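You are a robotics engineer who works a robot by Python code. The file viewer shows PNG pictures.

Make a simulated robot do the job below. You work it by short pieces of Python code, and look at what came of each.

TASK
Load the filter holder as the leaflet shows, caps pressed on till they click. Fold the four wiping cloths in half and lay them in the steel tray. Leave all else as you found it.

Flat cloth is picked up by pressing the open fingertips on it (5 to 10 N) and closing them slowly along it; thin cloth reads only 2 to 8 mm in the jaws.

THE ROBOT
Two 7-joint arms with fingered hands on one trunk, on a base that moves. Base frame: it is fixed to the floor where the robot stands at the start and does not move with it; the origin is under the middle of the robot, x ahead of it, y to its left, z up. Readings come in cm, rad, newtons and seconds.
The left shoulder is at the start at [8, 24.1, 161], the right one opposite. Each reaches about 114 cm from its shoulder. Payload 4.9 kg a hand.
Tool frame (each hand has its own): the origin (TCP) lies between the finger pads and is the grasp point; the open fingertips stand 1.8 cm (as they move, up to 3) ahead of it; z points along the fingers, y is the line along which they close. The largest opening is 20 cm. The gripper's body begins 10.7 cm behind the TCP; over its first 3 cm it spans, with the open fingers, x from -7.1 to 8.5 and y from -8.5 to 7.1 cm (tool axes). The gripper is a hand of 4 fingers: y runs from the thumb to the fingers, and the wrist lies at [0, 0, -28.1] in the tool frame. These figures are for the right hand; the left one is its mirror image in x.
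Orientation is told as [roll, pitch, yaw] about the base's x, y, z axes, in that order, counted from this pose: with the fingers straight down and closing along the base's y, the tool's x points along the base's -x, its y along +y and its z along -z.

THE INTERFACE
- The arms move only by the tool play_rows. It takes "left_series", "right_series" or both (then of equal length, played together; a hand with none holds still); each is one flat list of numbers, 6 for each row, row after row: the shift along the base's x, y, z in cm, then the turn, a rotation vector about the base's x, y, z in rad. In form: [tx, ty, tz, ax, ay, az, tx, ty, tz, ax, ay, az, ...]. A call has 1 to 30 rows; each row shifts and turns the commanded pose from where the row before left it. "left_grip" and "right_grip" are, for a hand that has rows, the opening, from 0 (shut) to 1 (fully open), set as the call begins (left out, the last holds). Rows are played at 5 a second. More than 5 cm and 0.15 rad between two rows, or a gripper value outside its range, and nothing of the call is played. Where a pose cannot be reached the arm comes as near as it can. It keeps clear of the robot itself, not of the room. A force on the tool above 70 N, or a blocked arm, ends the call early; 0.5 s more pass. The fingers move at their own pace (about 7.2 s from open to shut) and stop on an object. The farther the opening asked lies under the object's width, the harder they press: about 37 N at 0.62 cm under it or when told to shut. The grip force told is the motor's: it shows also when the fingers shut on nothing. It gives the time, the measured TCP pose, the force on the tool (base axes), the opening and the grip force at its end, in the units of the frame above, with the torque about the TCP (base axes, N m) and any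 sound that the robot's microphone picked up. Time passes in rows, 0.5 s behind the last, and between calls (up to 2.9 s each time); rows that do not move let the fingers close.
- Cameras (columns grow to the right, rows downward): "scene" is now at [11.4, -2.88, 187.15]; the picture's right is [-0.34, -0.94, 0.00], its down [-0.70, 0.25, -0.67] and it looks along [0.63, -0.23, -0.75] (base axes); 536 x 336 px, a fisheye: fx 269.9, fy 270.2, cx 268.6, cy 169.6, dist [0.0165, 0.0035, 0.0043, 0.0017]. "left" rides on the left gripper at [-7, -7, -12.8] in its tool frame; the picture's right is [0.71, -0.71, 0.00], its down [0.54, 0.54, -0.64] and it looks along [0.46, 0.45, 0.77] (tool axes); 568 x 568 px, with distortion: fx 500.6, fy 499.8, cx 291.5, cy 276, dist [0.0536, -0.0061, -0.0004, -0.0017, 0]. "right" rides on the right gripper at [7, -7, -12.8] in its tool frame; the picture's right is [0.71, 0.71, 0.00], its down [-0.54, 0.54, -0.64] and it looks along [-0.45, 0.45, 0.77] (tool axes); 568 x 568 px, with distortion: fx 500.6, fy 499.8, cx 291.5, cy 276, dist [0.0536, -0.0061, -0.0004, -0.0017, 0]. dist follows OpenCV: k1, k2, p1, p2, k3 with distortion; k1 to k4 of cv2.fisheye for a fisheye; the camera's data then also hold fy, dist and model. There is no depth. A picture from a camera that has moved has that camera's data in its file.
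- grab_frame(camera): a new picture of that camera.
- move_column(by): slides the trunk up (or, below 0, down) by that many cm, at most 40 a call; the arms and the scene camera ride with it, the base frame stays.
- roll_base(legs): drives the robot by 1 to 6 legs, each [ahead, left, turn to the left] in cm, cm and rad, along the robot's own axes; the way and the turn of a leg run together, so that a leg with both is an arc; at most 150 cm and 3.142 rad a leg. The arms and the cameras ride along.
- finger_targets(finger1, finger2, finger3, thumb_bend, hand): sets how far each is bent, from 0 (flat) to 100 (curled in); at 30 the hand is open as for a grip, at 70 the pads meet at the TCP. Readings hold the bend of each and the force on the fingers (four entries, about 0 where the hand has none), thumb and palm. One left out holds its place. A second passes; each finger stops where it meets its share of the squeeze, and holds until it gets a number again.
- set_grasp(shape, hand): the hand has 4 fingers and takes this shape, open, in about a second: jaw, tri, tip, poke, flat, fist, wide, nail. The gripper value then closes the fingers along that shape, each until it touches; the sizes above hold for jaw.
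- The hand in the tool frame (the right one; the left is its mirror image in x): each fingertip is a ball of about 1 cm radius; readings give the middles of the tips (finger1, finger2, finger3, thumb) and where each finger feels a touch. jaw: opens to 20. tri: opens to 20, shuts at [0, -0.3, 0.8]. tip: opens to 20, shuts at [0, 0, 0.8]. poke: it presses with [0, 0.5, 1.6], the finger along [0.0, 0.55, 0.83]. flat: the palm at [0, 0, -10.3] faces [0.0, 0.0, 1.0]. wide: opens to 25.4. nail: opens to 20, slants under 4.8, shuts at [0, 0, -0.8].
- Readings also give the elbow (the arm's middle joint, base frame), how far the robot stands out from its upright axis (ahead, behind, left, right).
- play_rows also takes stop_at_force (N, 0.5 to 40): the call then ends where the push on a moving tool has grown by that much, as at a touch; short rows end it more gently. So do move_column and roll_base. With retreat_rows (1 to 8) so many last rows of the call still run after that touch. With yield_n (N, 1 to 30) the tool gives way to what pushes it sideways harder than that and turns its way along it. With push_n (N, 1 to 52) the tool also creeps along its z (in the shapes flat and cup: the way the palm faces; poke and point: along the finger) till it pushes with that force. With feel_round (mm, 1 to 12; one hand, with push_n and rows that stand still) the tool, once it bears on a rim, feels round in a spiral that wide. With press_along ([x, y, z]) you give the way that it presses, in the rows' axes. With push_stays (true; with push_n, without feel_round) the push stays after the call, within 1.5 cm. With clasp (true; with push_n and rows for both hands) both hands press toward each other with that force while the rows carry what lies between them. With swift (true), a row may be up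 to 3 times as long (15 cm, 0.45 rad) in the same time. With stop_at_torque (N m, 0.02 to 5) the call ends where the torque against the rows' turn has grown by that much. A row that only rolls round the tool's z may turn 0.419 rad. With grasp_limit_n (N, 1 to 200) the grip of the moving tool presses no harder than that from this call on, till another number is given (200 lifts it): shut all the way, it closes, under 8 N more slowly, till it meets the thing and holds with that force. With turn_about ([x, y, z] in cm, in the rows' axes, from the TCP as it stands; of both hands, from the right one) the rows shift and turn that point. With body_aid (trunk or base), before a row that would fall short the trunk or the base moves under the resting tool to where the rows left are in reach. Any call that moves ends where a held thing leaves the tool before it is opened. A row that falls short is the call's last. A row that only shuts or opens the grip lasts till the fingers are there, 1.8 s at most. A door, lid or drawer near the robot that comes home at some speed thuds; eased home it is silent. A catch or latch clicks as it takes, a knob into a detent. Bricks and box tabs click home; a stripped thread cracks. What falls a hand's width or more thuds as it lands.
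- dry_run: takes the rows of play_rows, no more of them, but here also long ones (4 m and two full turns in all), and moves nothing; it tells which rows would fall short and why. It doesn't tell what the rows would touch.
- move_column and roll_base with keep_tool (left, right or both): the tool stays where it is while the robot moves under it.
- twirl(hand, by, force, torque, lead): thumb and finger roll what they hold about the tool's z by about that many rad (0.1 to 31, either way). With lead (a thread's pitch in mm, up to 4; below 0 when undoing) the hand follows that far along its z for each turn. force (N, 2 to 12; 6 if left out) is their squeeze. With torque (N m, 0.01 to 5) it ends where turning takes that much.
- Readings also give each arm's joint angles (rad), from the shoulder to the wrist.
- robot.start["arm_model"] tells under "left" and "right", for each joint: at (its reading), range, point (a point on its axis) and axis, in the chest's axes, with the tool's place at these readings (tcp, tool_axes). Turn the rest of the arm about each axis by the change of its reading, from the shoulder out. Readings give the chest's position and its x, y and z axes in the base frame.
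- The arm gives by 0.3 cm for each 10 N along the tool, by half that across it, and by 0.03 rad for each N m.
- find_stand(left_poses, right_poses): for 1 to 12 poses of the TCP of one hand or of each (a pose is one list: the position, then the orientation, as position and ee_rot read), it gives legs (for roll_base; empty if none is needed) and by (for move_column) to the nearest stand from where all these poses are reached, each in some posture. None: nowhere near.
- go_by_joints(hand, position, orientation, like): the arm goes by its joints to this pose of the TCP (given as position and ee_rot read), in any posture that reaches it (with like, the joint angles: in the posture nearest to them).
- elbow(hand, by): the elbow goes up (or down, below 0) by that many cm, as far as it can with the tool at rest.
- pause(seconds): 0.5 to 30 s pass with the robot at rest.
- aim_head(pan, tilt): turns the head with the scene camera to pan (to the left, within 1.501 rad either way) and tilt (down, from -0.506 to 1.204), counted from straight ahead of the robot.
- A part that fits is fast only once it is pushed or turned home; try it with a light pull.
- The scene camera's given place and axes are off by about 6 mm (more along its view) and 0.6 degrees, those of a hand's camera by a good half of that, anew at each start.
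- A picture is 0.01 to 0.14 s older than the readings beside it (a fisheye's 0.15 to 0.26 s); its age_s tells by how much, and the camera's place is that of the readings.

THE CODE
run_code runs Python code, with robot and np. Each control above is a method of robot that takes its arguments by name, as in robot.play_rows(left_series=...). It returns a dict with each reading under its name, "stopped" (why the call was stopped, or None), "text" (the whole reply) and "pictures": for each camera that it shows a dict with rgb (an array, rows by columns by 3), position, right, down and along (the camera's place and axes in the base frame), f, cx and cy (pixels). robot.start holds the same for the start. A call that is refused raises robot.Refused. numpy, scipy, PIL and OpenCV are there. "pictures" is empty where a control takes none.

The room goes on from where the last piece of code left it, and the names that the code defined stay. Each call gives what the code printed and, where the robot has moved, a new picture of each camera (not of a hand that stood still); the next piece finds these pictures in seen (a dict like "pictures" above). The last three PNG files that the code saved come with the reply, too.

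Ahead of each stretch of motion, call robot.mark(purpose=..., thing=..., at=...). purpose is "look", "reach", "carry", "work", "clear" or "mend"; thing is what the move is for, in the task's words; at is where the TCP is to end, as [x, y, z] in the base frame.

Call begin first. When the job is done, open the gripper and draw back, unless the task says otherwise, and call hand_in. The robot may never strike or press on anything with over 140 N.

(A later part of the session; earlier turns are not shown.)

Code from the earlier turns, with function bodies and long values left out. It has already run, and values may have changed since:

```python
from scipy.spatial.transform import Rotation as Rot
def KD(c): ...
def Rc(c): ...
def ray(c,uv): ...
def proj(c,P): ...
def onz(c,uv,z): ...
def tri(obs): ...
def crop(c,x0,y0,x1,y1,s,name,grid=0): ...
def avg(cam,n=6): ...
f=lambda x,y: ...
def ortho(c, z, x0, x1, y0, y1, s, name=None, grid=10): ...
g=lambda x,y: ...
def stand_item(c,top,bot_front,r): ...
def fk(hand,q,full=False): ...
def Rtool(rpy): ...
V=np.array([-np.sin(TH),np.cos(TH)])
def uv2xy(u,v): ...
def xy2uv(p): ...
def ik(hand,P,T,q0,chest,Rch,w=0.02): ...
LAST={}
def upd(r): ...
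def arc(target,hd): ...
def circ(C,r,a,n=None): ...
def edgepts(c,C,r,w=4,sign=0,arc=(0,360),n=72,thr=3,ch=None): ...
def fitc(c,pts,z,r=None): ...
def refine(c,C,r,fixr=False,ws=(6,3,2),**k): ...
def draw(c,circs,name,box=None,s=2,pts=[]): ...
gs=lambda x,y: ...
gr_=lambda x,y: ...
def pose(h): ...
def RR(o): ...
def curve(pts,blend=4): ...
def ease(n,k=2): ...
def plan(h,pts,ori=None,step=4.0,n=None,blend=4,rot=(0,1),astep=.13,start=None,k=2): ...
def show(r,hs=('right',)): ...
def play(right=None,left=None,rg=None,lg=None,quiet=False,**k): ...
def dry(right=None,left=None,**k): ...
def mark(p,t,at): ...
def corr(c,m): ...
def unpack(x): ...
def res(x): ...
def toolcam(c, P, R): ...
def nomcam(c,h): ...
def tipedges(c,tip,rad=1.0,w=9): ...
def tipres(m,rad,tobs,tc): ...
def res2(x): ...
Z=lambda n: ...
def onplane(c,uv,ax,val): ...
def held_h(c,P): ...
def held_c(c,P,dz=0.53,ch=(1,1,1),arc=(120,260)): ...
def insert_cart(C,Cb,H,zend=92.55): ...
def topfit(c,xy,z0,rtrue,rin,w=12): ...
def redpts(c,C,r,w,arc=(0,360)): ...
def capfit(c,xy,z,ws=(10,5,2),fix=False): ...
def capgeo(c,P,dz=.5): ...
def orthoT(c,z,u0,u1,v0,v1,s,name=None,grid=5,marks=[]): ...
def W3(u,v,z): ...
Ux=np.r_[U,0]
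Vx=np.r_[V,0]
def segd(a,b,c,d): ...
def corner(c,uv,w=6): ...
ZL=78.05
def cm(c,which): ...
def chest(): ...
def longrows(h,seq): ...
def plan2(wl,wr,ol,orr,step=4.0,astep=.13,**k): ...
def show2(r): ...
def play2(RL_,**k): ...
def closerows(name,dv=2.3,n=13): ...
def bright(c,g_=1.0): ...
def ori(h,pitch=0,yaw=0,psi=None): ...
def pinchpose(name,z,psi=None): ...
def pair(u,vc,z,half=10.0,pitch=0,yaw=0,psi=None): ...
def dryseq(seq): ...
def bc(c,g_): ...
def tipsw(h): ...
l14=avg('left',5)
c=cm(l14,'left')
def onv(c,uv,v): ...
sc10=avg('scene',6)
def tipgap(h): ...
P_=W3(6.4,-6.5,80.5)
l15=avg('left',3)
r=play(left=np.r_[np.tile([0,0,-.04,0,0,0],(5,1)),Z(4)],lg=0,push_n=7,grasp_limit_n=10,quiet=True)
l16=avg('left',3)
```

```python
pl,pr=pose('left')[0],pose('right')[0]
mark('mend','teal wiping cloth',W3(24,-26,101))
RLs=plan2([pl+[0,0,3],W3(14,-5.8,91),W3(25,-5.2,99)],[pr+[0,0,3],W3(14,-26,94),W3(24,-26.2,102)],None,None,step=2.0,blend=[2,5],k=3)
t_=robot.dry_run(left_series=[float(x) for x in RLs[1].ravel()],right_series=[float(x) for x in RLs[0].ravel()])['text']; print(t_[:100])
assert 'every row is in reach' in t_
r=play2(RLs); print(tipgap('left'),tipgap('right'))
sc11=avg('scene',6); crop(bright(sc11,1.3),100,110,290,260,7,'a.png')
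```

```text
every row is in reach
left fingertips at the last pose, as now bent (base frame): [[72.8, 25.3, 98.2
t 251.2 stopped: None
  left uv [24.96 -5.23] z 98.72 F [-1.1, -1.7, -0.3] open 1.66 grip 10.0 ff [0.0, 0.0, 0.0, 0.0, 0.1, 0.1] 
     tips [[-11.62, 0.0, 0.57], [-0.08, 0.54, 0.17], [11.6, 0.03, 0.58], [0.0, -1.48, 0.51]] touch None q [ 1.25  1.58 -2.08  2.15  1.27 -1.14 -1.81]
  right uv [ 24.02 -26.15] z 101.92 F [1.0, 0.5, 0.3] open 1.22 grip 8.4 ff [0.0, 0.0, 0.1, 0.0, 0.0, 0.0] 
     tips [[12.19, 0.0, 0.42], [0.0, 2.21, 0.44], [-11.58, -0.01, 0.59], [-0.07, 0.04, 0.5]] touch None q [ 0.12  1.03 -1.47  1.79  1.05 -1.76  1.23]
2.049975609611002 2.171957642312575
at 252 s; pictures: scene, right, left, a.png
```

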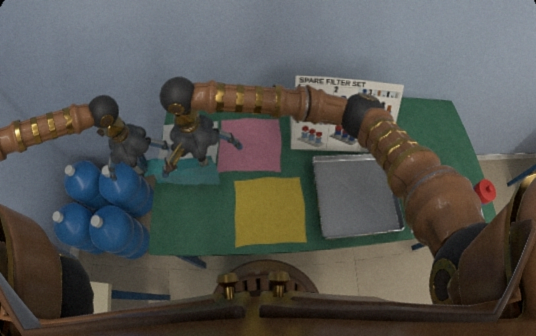

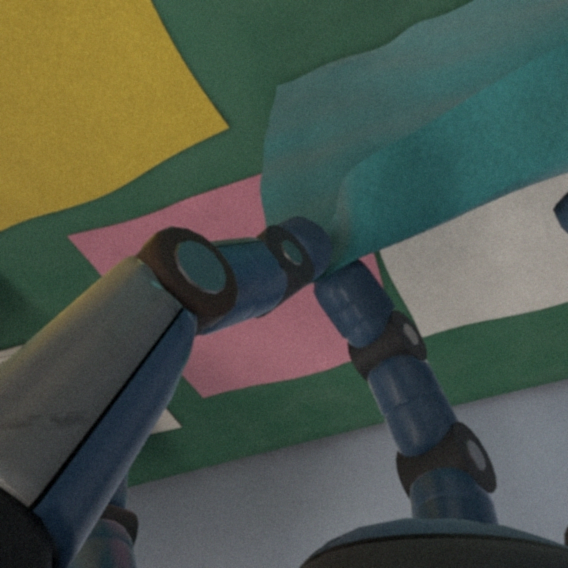

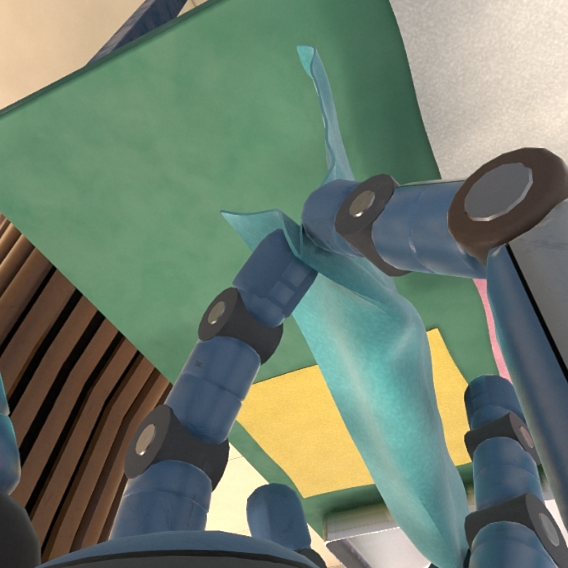

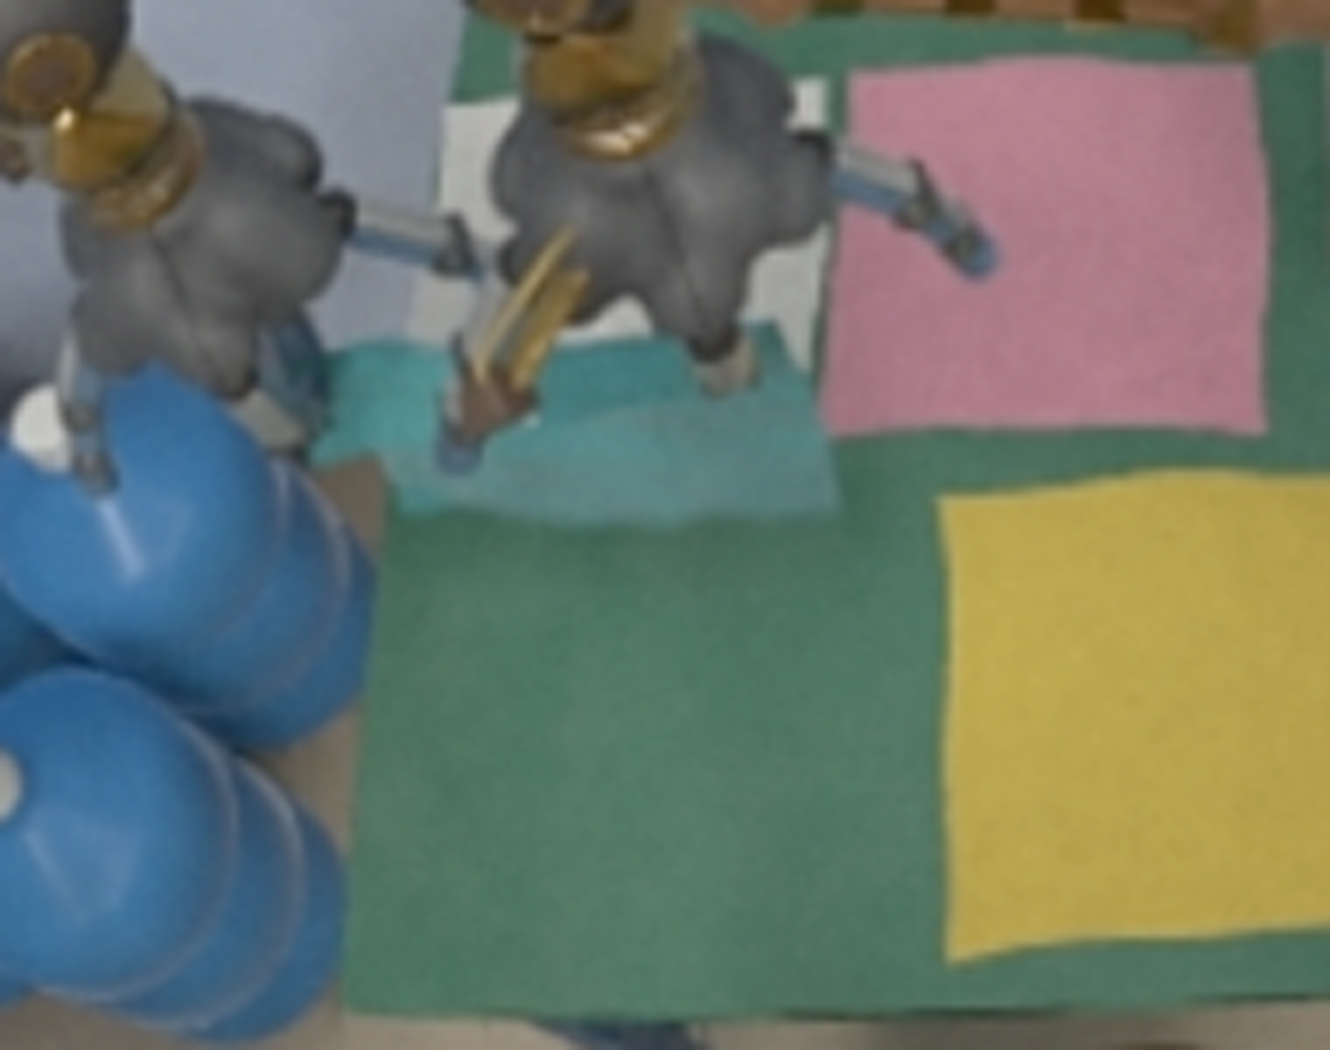

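```python
r38=avg('right',3); l17=avg('left',3); cs=cm(sc11,'scene')
h_=lambda x,y:np.array([100+x/7-.5,110+y/7-.5])
def uvz(P): return np.r_[xy2uv(P),P[2]]
for nme,o in [('BL',[(cm(l17,'left'),(298,46)),(cs,h_(388,512))]),('BR',[(cm(r38,'right'),(277,87)),(cs,h_(840,512))]),('flapL',[(cm(l17,'left'),(220,211)),(cs,h_(318,466))])]:
    P,e=tri(o); print(nme,uvz(P),e)
for h in('left','right'): print(h,uvz(tipsw(h)[[1,3]].mean(0)))
```

```text
BL [25.86 -3.3  82.71] [4.9, 0.7]
BR [ 25.48 -28.04  80.81] [1.5, 0.2]
flapL [22.35 -4.55 95.09] [5.5, 0.6]
left [25.39 -5.03 98.38]
right [ 25.08 -25.78 101.45]
at 254 s; pictures: none, as the robot has not moved
```

```python
RLs=plan2([W3(31,-5.8,97.5),W3(28.3,-5.8,94.3),W3(13.6,-5.8,80.5)],[W3(30.4,-26.7,102),W3(27.7,-26.7,99),W3(8.4,-26.7,80.5)],None,None,step=1.6,blend=[2,1],k=3)
print(len(RLs[0]))
r=play2(RLs)
r39=avg('right',3); l18=avg('left',3)
```

```text
26
t 259.2 stopped: None
  left uv [13.57 -5.84] z 80.57 F [-0.7, -1.9, 0.4] open 1.66 grip 9.7 ff [0.0, 0.0, 0.0, 0.0, 0.0, 0.1] 
     tips [[-11.62, 0.0, 0.57], [0.02, 0.49, 0.24], [11.6, 0.03, 0.58], [0.0, -1.48, 0.51]] touch None q [ 1.34  1.32 -2.44  2.08  0.82 -1.02 -1.7 ]
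  right uv [  8.43 -26.74] z 80.59 F [1.9, -0.4, -0.5] open 1.22 grip 8.3 ff [0.0, 0.0, 0.0, 0.1, 0.1, 0.0] 
     tips [[12.19, 0.0, 0.42], [0.0, 2.21, 0.44], [-11.58, -0.01, 0.59], [-0.07, 0.04, 0.5]] touch None q [ 0.18  0.73 -1.83  1.77  0.7  -1.54  1.35]
at 259 s; pictures: scene, right, left
```

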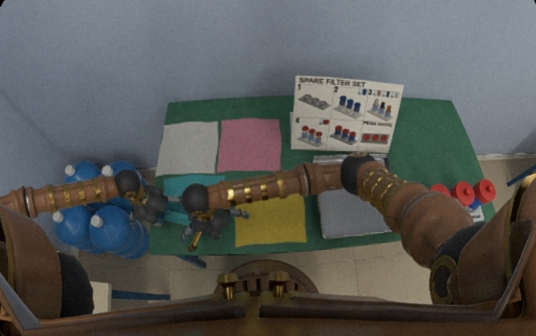

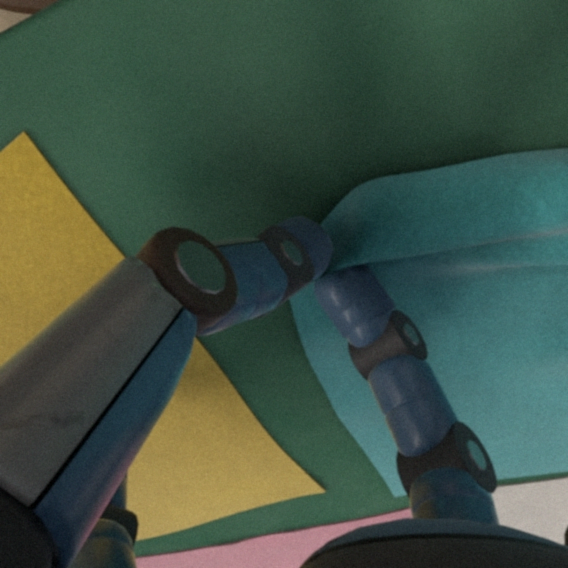

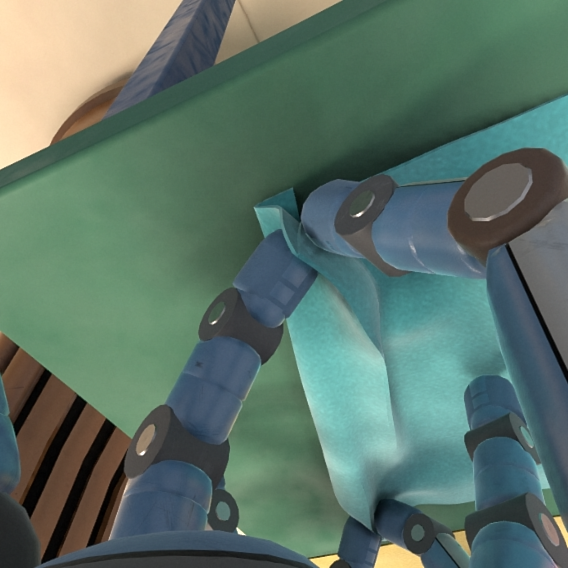

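```python
Rl0,Rr0=pose('left')[1],pose('right')[1]
Pq=lambda a:Rot.from_rotvec(Vx*a)
mark('mend','teal wiping cloth',W3(10,-26.7,80.4))
RLs=plan2([W3(13.6,-5.8,87)],[W3(8.4,-26.7,86.5)],Pq(.35)*Rl0,Pq(.35)*Rr0,step=1.2,astep=.07)
t_=robot.dry_run(left_series=[float(x) for x in RLs[1].ravel()],right_series=[float(x) for x in RLs[0].ravel()])['text']; print(t_[:200])
assert 'every row is in reach' in t_
r=play2(RLs)
```

```text
every row is in reach
left fingertips at the last pose, as now bent (base frame): [[61.7, 23.1, 87.9], [66.8, 12.7, 86.9], [72.4, 2.8, 85.0], [68.3, 13.7, 86.0]]
right fingertips at the last pose, as 
t 261.3 stopped: None
  left uv [13.55 -5.78] z 86.95 F [-0.1, -1.5, -0.4] open 1.65 grip 9.7 ff [0.0, 0.0, 0.0, 0.0, 0.0, 0.0] 
     tips [[-11.62, 0.0, 0.57], [0.02, 0.49, 0.24], [11.6, 0.03, 0.58], [0.0, -1.48, 0.51]] touch None q [ 1.18  1.43 -2.31  1.99  1.38 -1.19 -1.9 ]
  right uv [  8.39 -26.76] z 86.56 F [0.3, 1.1, 0.6] open 1.22 grip 7.9 ff [0.0, 0.0, 0.0, 0.0, 0.0, 0.1] 
     tips [[12.19, 0.0, 0.42], [0.0, 2.21, 0.44], [-11.58, -0.01, 0.59], [-0.07, 0.04, 0.5]] touch None q [ 0.18  0.75 -1.63  1.7   1.1  -1.63  1.17]
at 261 s; pictures: scene, right, left
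```

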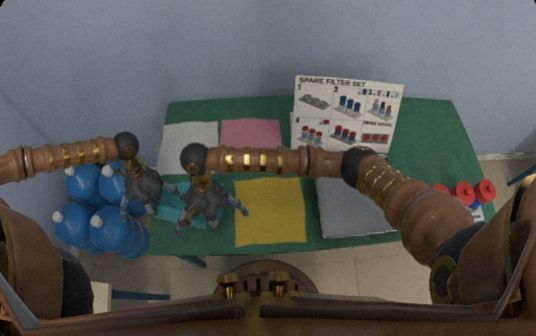

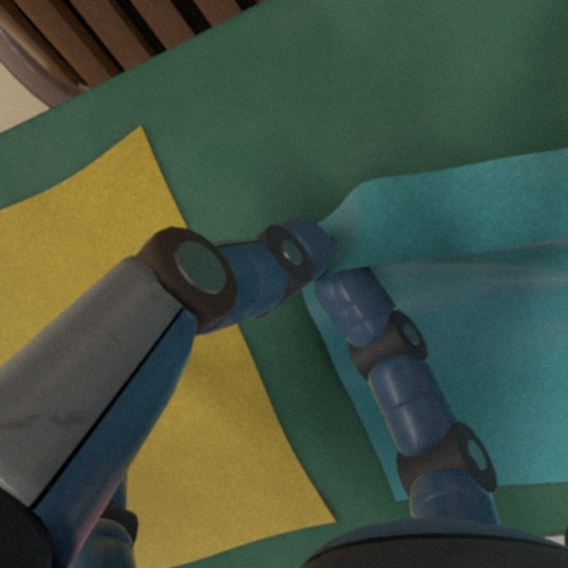

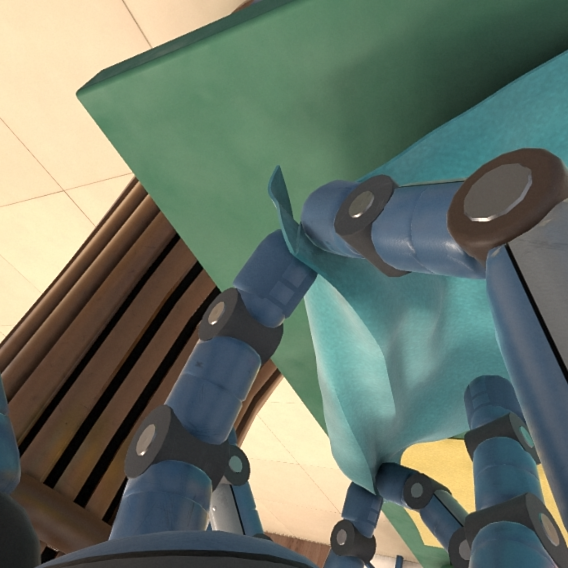

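```python
RLs=plan2([W3(13.3,-5.8,82.8),W3(16,-5.8,81.3),W3(18.3,-5.8,80.5)],[W3(8.2,-26.7,82.8),W3(11,-26.7,81.3),W3(13.2,-26.7,80.5)],Rl0,Rr0,step=.9,blend=1,rot=(.15,.7))
r=play2(RLs)
sc12=avg('scene',6); orthoT(bc(cm(sc12,'scene'),1.3),ZL,-4,34,-38,4,22,'c.png')
```

```text
t 264.3 stopped: None
  left uv [18.37 -5.82] z 80.55 F [-1.1, -1.4, 0.5] open 1.63 grip 9.9 ff [0.0, 0.1, 0.1, 0.1, 0.0, 0.0] 
     tips [[-11.62, 0.0, 0.57], [0.02, 0.49, 0.24], [11.6, 0.03, 0.58], [0.0, -1.48, 0.51]] touch None q [ 1.26  1.33 -2.38  1.99  0.92 -1.   -1.74]
  right uv [ 13.21 -26.65] z 80.45 F [0.6, 0.2, 0.3] open 1.22 grip 7.9 ff [0.1, 0.0, 0.0, 0.1, 0.0, 0.0] 
     tips [[12.19, 0.0, 0.42], [0.0, 2.21, 0.44], [-11.58, -0.01, 0.59], [-0.07, 0.04, 0.5]] touch None q [ 0.17  0.76 -1.78  1.69  0.74 -1.51  1.26]
at 264 s; pictures: scene, right, left, c.png
```

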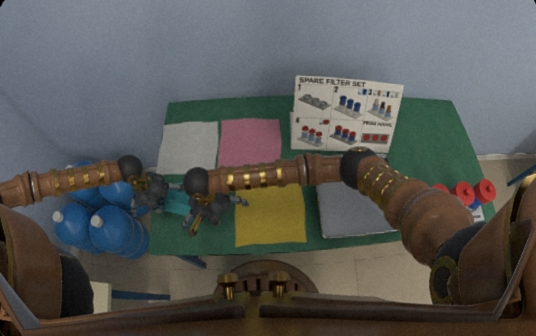

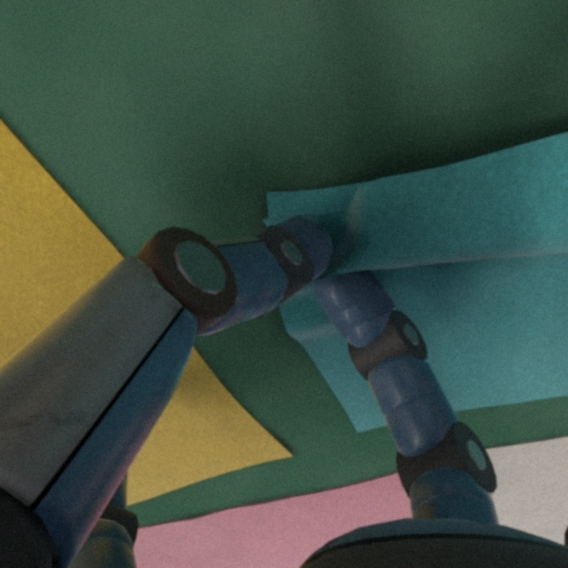

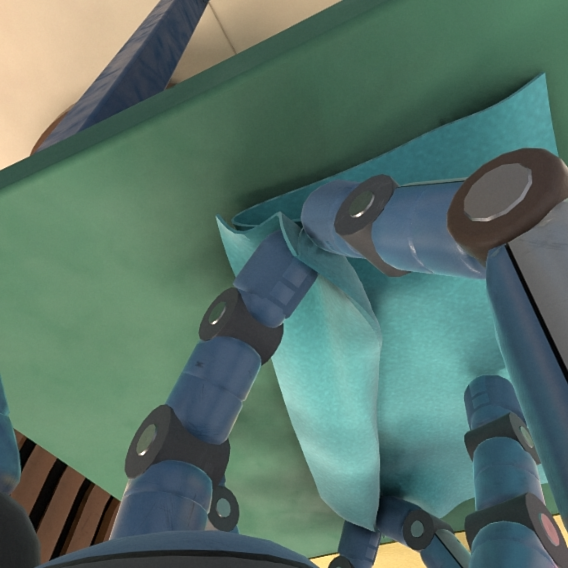

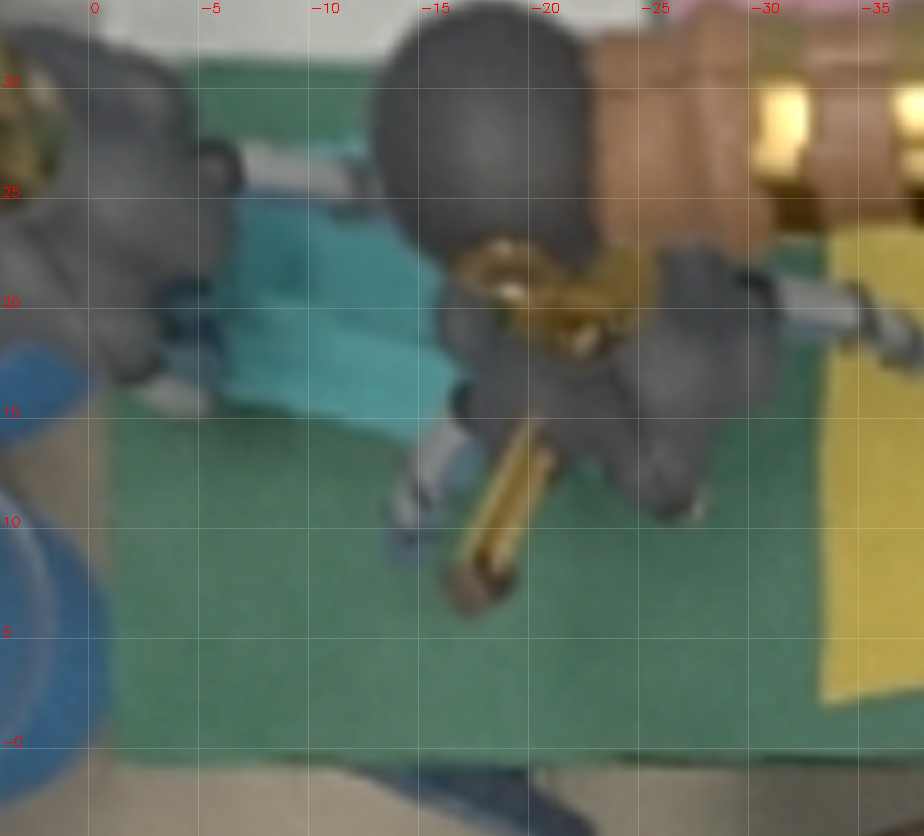

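```python
RLs=plan2([W3(15,-5.8,81.2),W3(12.2,-5.8,80.7)],[W3(10,-26.7,81.2),W3(7.4,-26.7,80.7)],Pq(.1)*Rl0,Pq(.1)*Rr0,step=.9,blend=1,rot=(0,.5))
r=play2(RLs)
```

```text
t 266.5 stopped: None
  left uv [12.17 -5.87] z 80.74 F [-1.5, -0.8, 3.3] open 1.65 grip 10.5 ff [0.0, 0.0, 0.0, 0.1, 0.0, 0.1] 
     tips [[-11.62, 0.0, 0.57], [0.02, 0.49, 0.24], [11.6, 0.03, 0.58], [0.0, -1.48, 0.51]] touch None q [ 1.34  1.31 -2.41  2.06  0.93 -1.08 -1.76]
  right uv [  7.35 -26.76] z 80.7 F [0.5, -0.3, 0.1] open 1.22 grip 8.0 ff [0.0, 0.0, 0.1, 0.0, 0.1, 0.0] 
     tips [[12.19, 0.0, 0.42], [0.0, 2.21, 0.44], [-11.58, -0.01, 0.59], [-0.07, 0.04, 0.5]] touch None q [ 0.18  0.72 -1.8   1.74  0.8  -1.54  1.31]
at 267 s; pictures: scene, right, left
```

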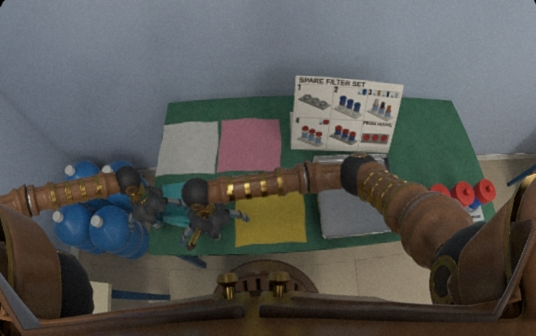

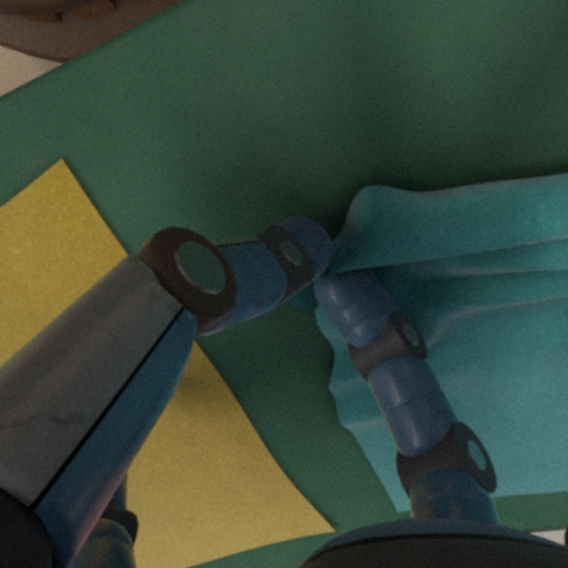

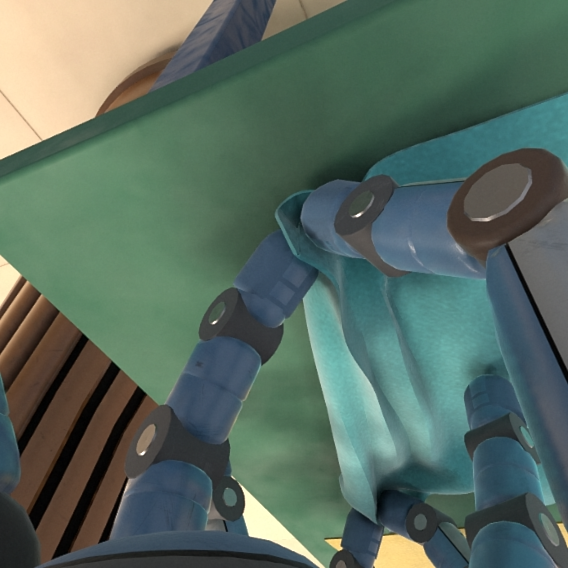

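```python
RLs=plan2([W3(11,-5.8,88),W3(3,-5.8,87),W3(-2.3,-5.8,84),W3(-2.8,-5.8,81)],[W3(7,-26.7,89),W3(-1,-26.7,88),W3(-6.3,-26.7,84.5),W3(-7,-26.7,81)],Rl0,Rr0,step=1.6,blend=[3,3,1.5],rot=(0,.5))
dry(*RLs); print(len(RLs[0]))
r40=avg('right',3); orthoT(bc(cm(r40,'right'),1.7),ZL,-4,34,-38,4,22,'a.png')
```

```text
dry: left hand would fall short: row 15, 16, 17 (row 15: joint 1, 3 at its end (1 is at the shoulder); short by 1.5 cm and 0.0 rad; another posture of the arm reaches the last pose; with body_aid the robot looks for a place from which the rows are in reach)
left fingertips at the last pose, as now bent (base frame): [[45.5, 21.0, 80.4], [50.6, 10.6, 80.7], [56.6, 0.6, 80.3], [52.4, 11.5, 80.5]]
right fingertips at the last pose, as now bent (base frame): [[43.9, 0.1, 80.7], [51.8, -9.5, 80.5], [55.5, -20.7, 80.3], [49.9, -10.5, 80.5]]
18
at 267 s; pictures: scene, a.png
```

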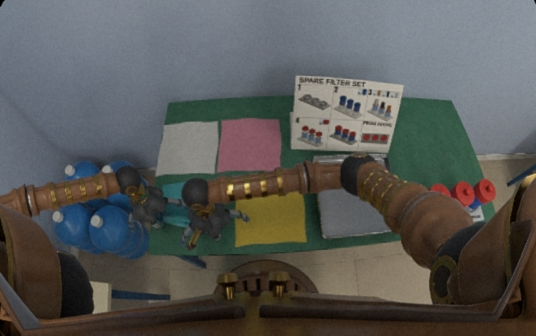

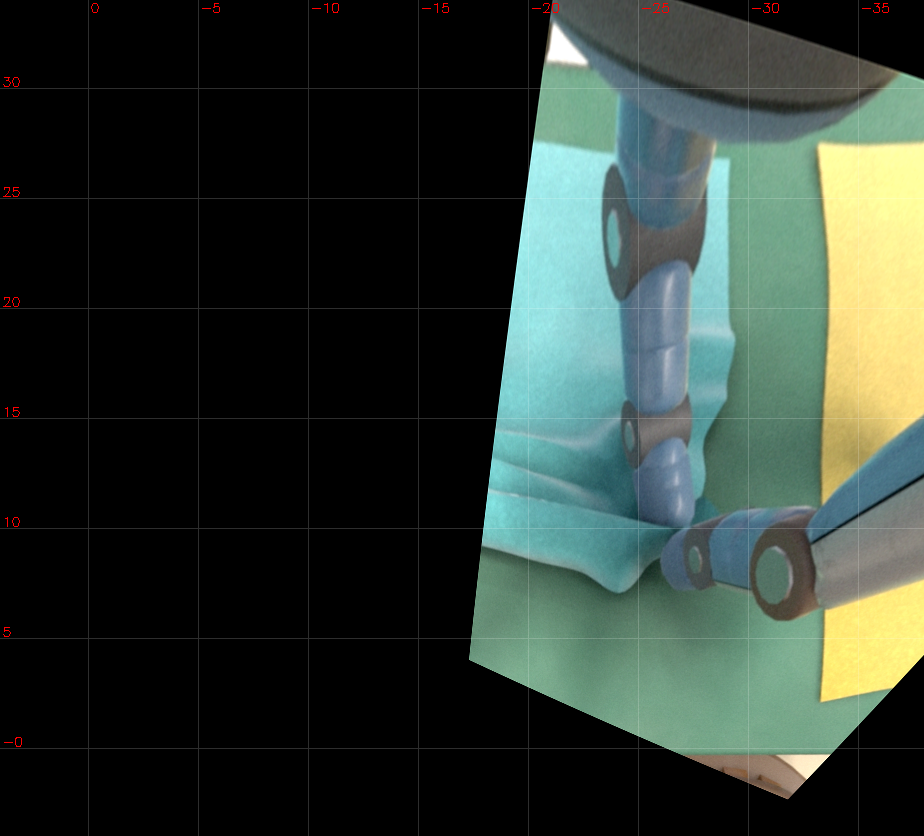

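```python
RLs=plan2([W3(14,-5.8,90),W3(14,-5.8,95.5),W3(10.5,-5.8,92.5),W3(-2.5,-5.8,81.6)],[W3(11,-26.7,92),W3(13.3,-26.7,100),W3(10,-26.7,97),W3(-6.8,-26.7,81.6)],Pq(.22)*Rl0,Pq(.22)*Rr0,step=2.1,blend=[3,1.5,2],rot=(.5,.9))
print(len(RLs[0]))
t_=robot.dry_run(left_series=[float(x) for x in RLs[1].ravel()],right_series=[float(x) for x in RLs[0].ravel()])['text']; print(t_[:300])
if 'every row is in reach' in t_:
    r=play2(RLs)
```

```text
24
every row is in reach
left fingertips at the last pose, as now bent (base frame): [[45.8, 21.0, 81.9], [50.9, 10.6, 81.4], [56.7, 0.6, 80.1], [52.5, 11.6, 80.8]]
right fingertips at the last pose, as now bent (base frame): [[44.2, 0.1, 82.3], [51.8, -9.6, 80.7], [55.4, -20.8, 80.0], [50.0, -10.6, 81
t 271.8 stopped: None
  left uv [-2.41 -5.72] z 81.65 F [-0.4, -1.0, 0.9] open 1.63 grip 10.1 ff [0.0, 0.0, 0.0, 0.0, 0.1, 0.0] 
     tips [[-11.62, 0.0, 0.57], [0.02, 0.49, 0.24], [11.6, 0.03, 0.58], [0.0, -1.48, 0.51]] touch None q [ 1.61  1.28 -2.56  2.24  0.83 -1.22 -1.82]
  right uv [ -6.69 -26.72] z 81.65 F [1.6, 1.2, -0.1] open 1.2 grip 8.0 ff [0.0, 0.1, 0.0, 0.0, 0.0, 0.1] 
     tips [[12.19, 0.0, 0.42], [0.0, 2.21, 0.44], [-11.58, -0.01, 0.59], [-0.07, 0.04, 0.5]] touch None q [ 0.15  0.67 -1.92  1.88  0.83 -1.53  1.5 ]
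at 272 s; pictures: scene, right, left
```

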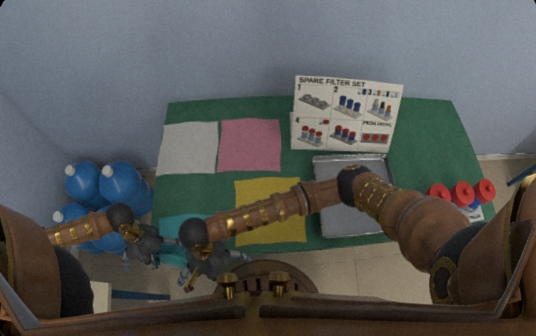

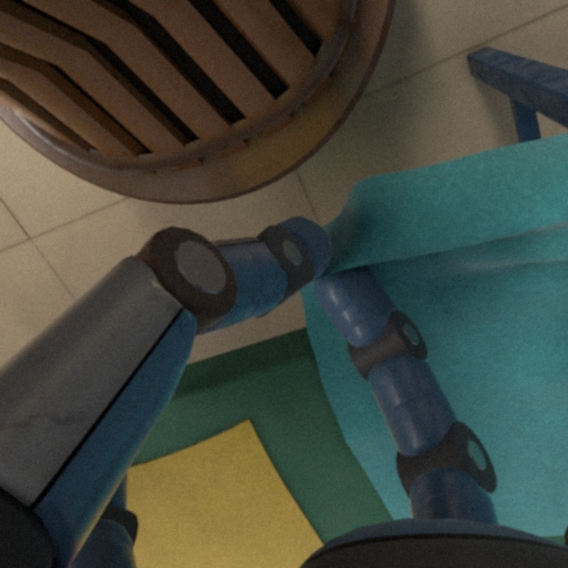

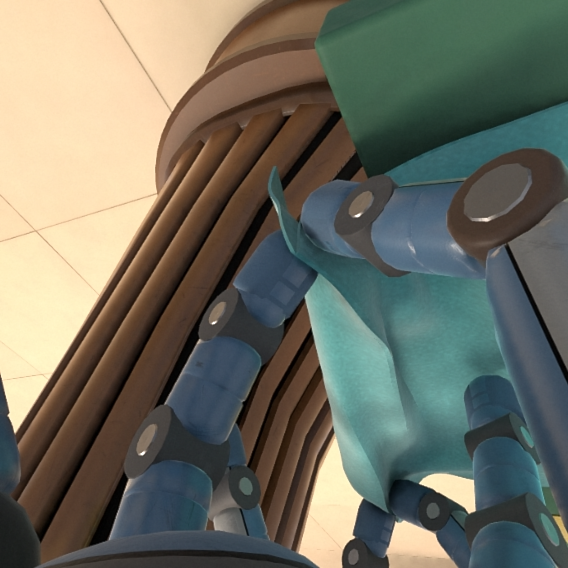

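```python
r=play(left=Z(1),lg=3.4,quiet=True)
pl=pose('left')[0]
r=play(left=plan('left',[pl+[0,0,3.2],W3(7.2,-7.5,84),W3(7.2,-7.5,80.6)],Pq(.08)*Rl0,step=2,blend=2),quiet=True)
r=play(left=Z(6),push_n=5,quiet=True); show2(r)
```

```text
t 277.0 stopped: None
  left uv [ 7.22 -7.42] z 80.13 F [0.5, 0.0, 5.7] open 3.42 grip 0.1 ff [0.0, 0.1, 0.1, 0.1, 0.0, 0.0] 
     tips [[-14.51, -0.05, -1.18], [0.04, 2.76, 0.85], [14.62, 0.0, -1.34], [0.01, -2.66, 0.82]] touch None q [ 1.51  1.2  -2.45  2.15  0.77 -1.2  -1.79]
  right uv [ -6.72 -26.72] z 81.61 F [1.4, 0.5, -0.2] open 1.2 grip 8.1 ff [0.1, 0.0, 0.0, 0.0, 0.0, 0.1] 
     tips [[12.19, 0.0, 0.42], [0.0, 2.21, 0.44], [-11.58, -0.01, 0.59], [-0.07, 0.04, 0.5]] touch None q [ 0.15  0.67 -1.92  1.88  0.83 -1.53  1.5 ]
at 277 s; pictures: scene, left
```

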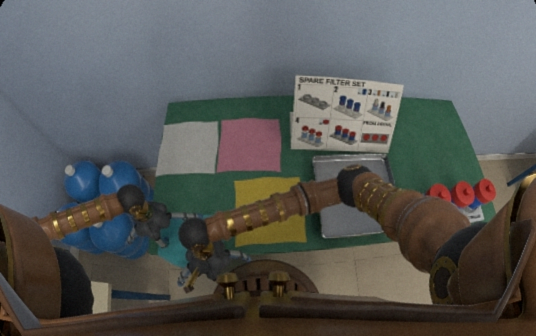

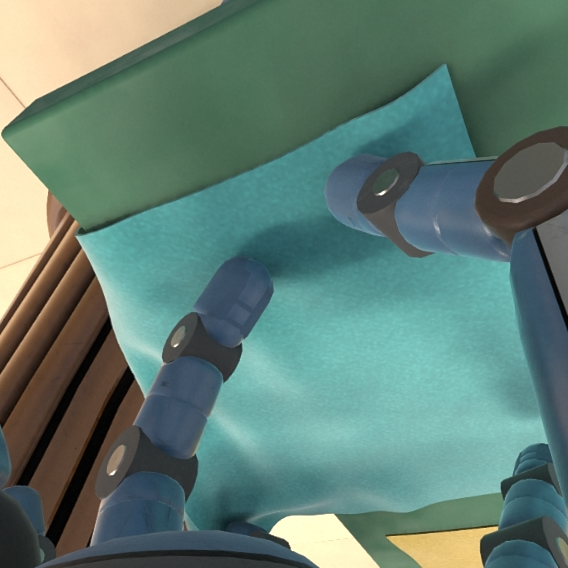

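```python
r=play(Z(1),rg=3.4,quiet=True)
pr=pose('right')[0]
r=play(plan('right',[pr+[0,0,3.2],W3(7.2,-27,84),W3(7.2,-27,80.6)],Pq(.08)*Rr0,step=2.2,blend=2),quiet=True)
r=play(Z(6),push_n=5,quiet=True); show2(r)
assert r['right_wrist_force'][2]>3
r41=avg('right',2)
dr=np.diff(ease(14,2))[:,None]*np.r_[Ux*14,0,0,0]
r=play2((dr,dr),push_n=5)
sc13=avg('scene',6); orthoT(bc(cm(sc13,'scene'),1.3),ZL,-4,34,-38,4,22,'c.png')
```

```text
t 282.8 stopped: None
  left uv [ 7.11 -7.46] z 80.21 F [-1.8, 0.2, 6.9] open 3.39 grip 0.1 ff [0.0, 0.0, 0.0, 0.0, 0.1, 0.0] 
     tips [[-14.51, -0.05, -1.18], [0.04, 2.76, 0.85], [14.62, 0.0, -1.34], [0.0, -2.66, 0.82]] touch None q [ 1.52  1.2  -2.45  2.15  0.77 -1.2  -1.79]
  right uv [  7.15 -27.06] z 80.19 F [1.1, -1.0, 2.1] open 3.34 grip 0.0 ff [0.0, 0.0, 0.0, 0.0, 0.1, 0.1] 
     tips [[14.64, 0.05, -1.27], [0.06, 2.67, 0.78], [-14.46, 0.04, -1.24], [-0.04, -2.7, 0.78]] touch None q [ 0.18  0.77 -1.86  1.75  0.81 -1.48  1.35]
Traceback (most recent call last):
  File "code95", line 6, in <module>
    assert r['right_wrist_force'][2]>3
           ^^^^^^^^^^^^^^^^^^^^^^^^^^^
AssertionError
at 283 s; pictures: scene, right
```

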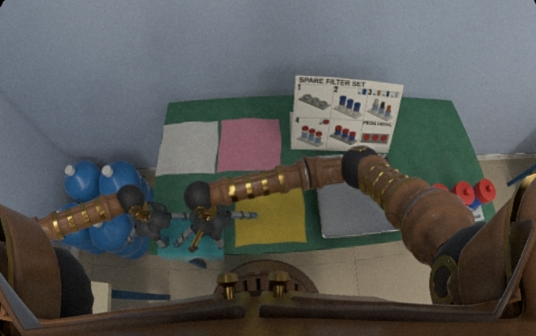

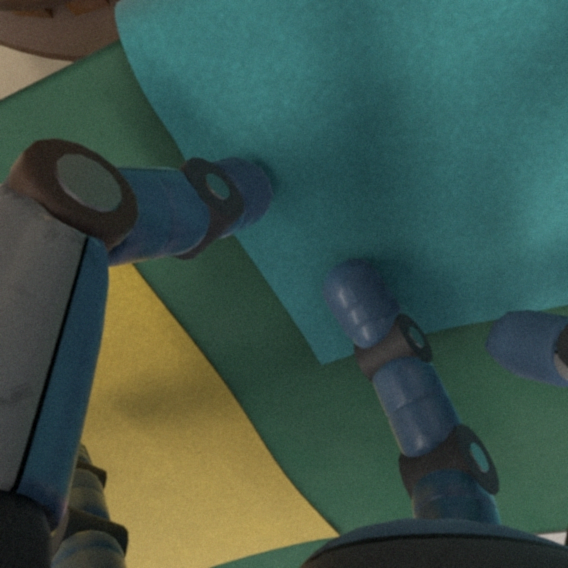

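```python
print(LAST.keys() if hasattr(LAST,'keys') else type(LAST))
c=avg('scene',3)
from PIL import Image
Image.fromarray(np.clip(c['rgb'],0,255).astype(np.uint8)).resize((1072,672),Image.LANCZOS).save('sc.png')
```

```text
dict_keys(['stopped', 'clock', 'left_position', 'left_ee_rot', 'left_wrist_force', 'left_ft_torque', 'left_opening', 'left_grip_force', 'left_shape', 'left_bend', 'left_finger forces', 'left_fingertips', 'left_joint angles', 'left_elbow', 'right_position', 'right_ee_rot', 'right_wrist_force', 'right_ft_torque', 'right_opening', 'right_grip_force', 'right_shape', 'right_bend', 'right_finger forces', 'right_fingertips', 'right_joint angles', 'right_elbow', 'trunk travel left (down, up)', 'robot x, y, heading', 'stands out', 'chest position', 'chest axes', 'head pan, tilt', 'arm_model', "left joints allow a turn about the tool's z of", "right joints allow a turn about the tool's z of", 'left_mean force', 'right_mean force', 'right_touch', 'stopped in row 11 (right hand)', 'stopped in row 8 (right hand)', 'stopped in row 9 (right hand)', 'heard', 'stopped in row 2 (right hand)', 'right hand out of reach, approached as far as the arm can', 'stopped in row 10 (right hand)', 'stopped in row 4 (left hand)', 'left_touch', 'stopped in row 3 (right hand)'])
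at 283 s; pictures: sc.png
```

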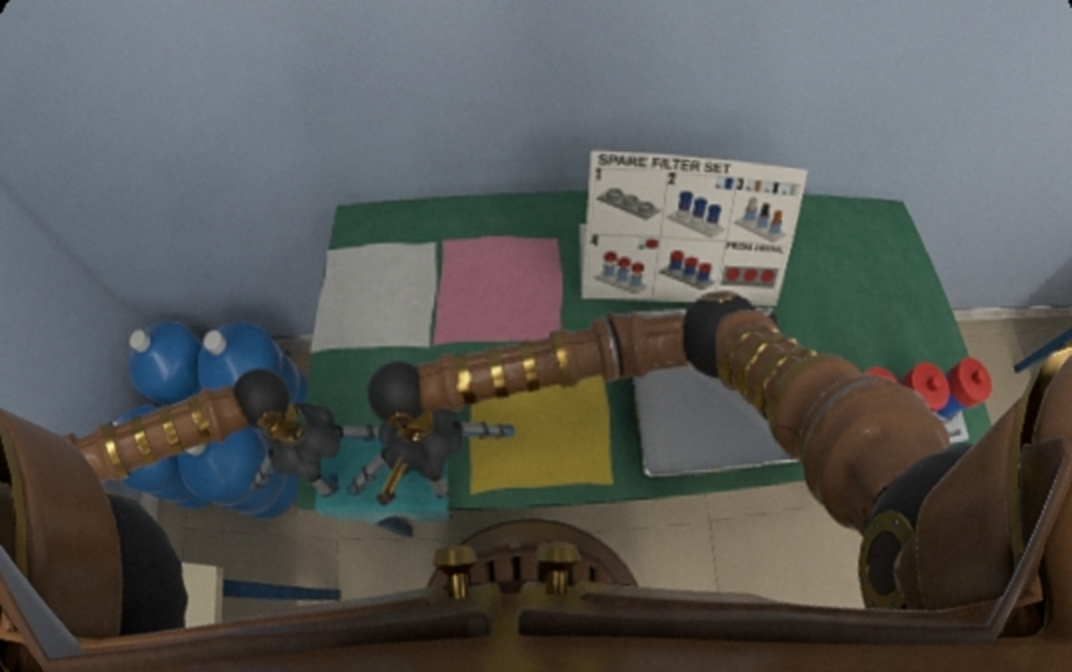

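```python
for h in('left','right'):
    p,Rn=pose(h); print(h,np.round(uvz(p),2),np.round([uvz(t) for t in tipsw(h)],2).tolist(),LAST[h+'_wrist_force'],LAST[h+'_opening'])
    c=avg(h,3); Image.fromarray(c['rgb']).save(h+'.png')
```

```text
left [ 7.11 -7.46 80.21] [[2.1, 6.11, 81.85], [4.49, -8.48, 79.55], [12.39, -21.14, 81.08], [9.53, -6.51, 79.21]] [-1.8, 0.2, 6.9] 3.39
right [  7.15 -27.06  80.19] [[2.05, -13.41, 82.04], [9.55, -26.03, 79.22], [12.49, -40.54, 80.84], [4.59, -28.07, 79.61]] [1.1, -1.0, 2.1] 3.34
at 283 s; pictures: left.png, right.png
```

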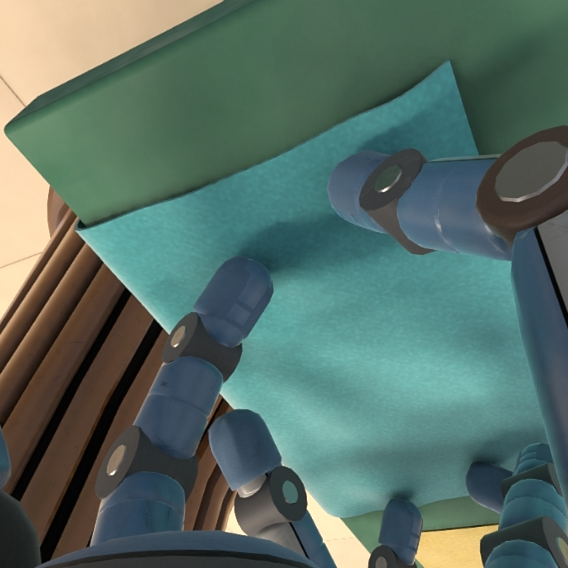

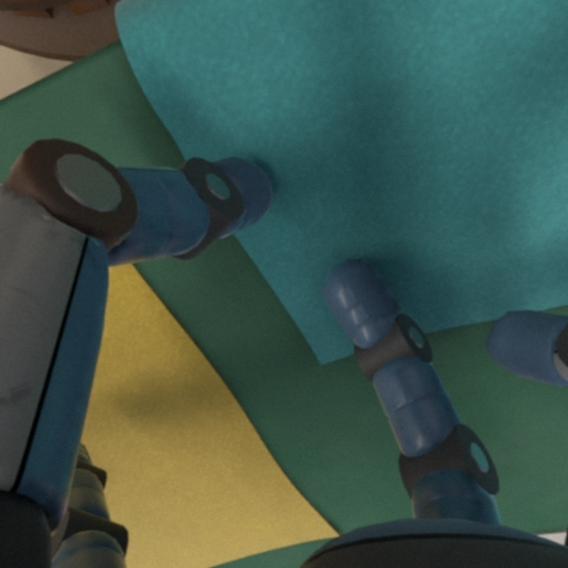

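```python
mark('mend','teal wiping cloth',W3(21,-27,80.1))
dr=np.r_[Z(4),np.diff(ease(6,2))[:,None]*np.r_[Ux*5,0,0,0]]
r=play2((dr,dr),push_n=6)
```

```text
t 285.4 stopped: None
  left uv [11.91 -7.53] z 80.02 F [-7.4, -1.4, 8.7] open 3.34 grip 0.0 ff [0.1, 0.0, 0.0, 0.0, 3.5, 0.0] 
     tips [[-14.51, -0.05, -1.18], [0.04, 2.76, 0.85], [14.62, 0.0, -1.34], [-0.01, -2.43, 0.68]] touch [None, None, None, [0.61, -2.57, 1.84]] q [ 1.43  1.19 -2.37  2.07  0.85 -1.2  -1.83]
  right uv [ 11.86 -26.97] z 79.84 F [-5.8, -0.9, 8.6] open 3.33 grip 0.0 ff [0.0, 0.1, 0.0, 0.0, 0.1, 0.0] 
     tips [[14.64, 0.05, -1.27], [0.2, 2.15, 0.6], [-14.46, 0.04, -1.24], [-0.01, -2.73, 0.76]] touch None q [ 0.17  0.79 -1.8   1.67  0.85 -1.46  1.25]
at 286 s; pictures: scene, right, left
```

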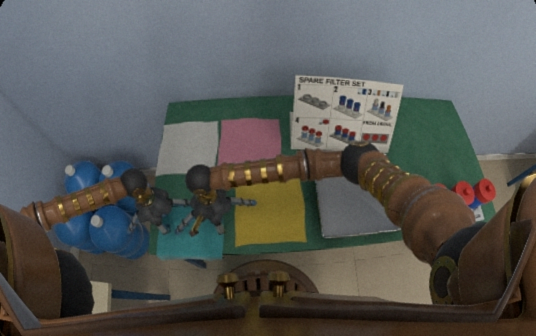

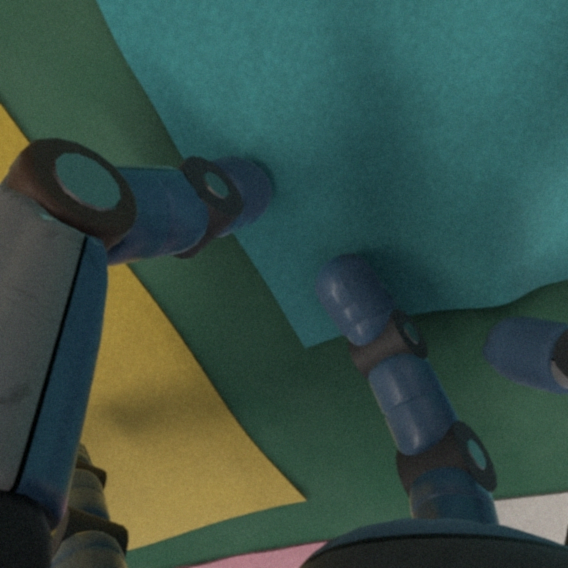

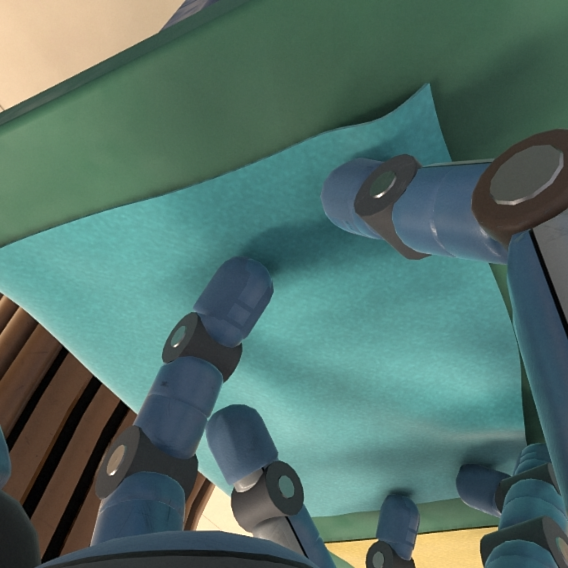

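```python
dr=np.diff(ease(9,2))[:,None]*np.r_[Ux*9.5,0,0,0]
r=play2((dr,dr),push_n=6)
```

```text
t 289.0 stopped: None
  left uv [21.39 -7.51] z 80.1 F [-6.3, -2.2, 8.1] open 3.33 grip 0.0 ff [0.1, 0.0, 0.1, 0.0, 3.6, 0.0] 
     tips [[-14.51, -0.05, -1.18], [0.04, 2.76, 0.85], [14.62, 0.0, -1.34], [-0.05, -2.46, 0.79]] touch [None, None, None, [0.59, -2.61, 1.91]] q [ 1.26  1.18 -2.21  1.88  1.   -1.2  -1.91]
  right uv [ 21.52 -26.99] z 80.34 F [-4.2, -1.2, 7.0] open 3.39 grip 0.1 ff [0.1, 0.1, 0.0, 0.1, 0.0, 0.1] 
     tips [[14.64, 0.05, -1.27], [-0.01, 3.11, 1.0], [-14.46, 0.04, -1.24], [0.03, -2.65, 0.92]] touch None q [ 0.13  0.84 -1.68  1.49  0.93 -1.43  1.06]
at 289 s; pictures: scene, right, left
```

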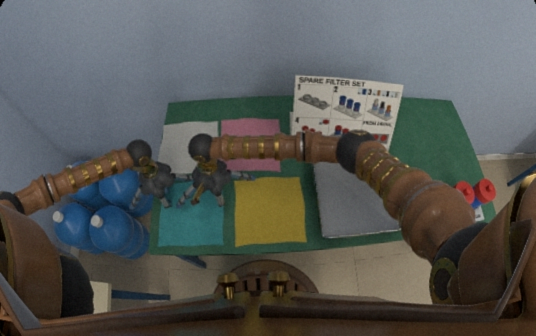

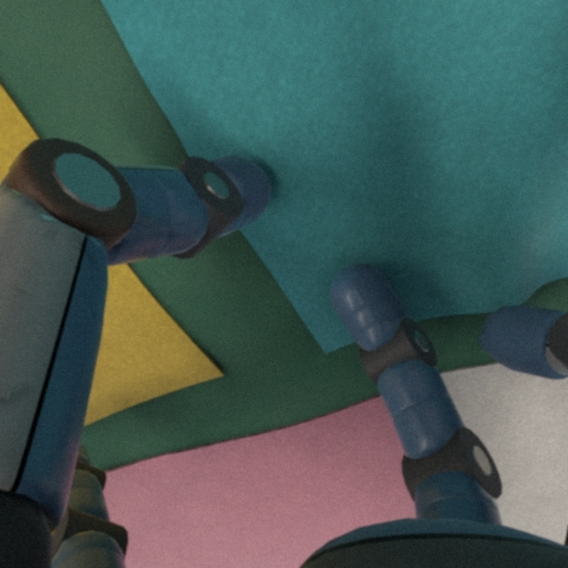

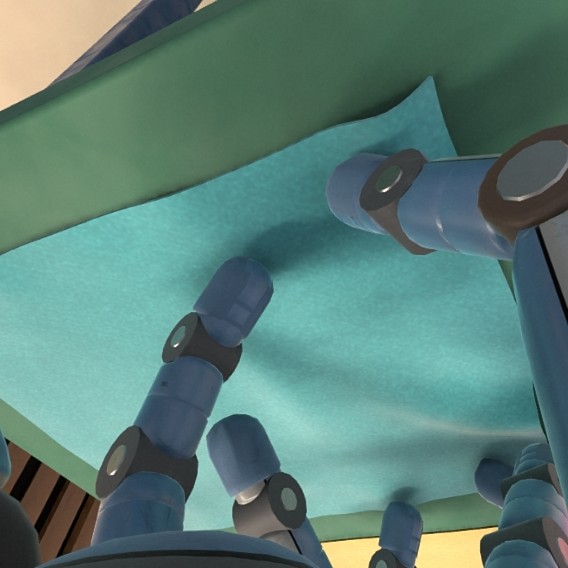

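```python
cs=cm(avg('scene',6),'scene'); cl=cm(avg('left',3),'left'); cr=cm(avg('right',3),'right')
orthoT(cs,78.15,-5,35,-40,5,18,'o_s.png')
orthoT(cl,78.15,-5,35,-40,5,18,'o_l.png')
orthoT(cr,78.15,-5,35,-40,5,18,'o_r.png')
```

```text
at 289 s; pictures: o_s.png, o_l.png, o_r.png
```

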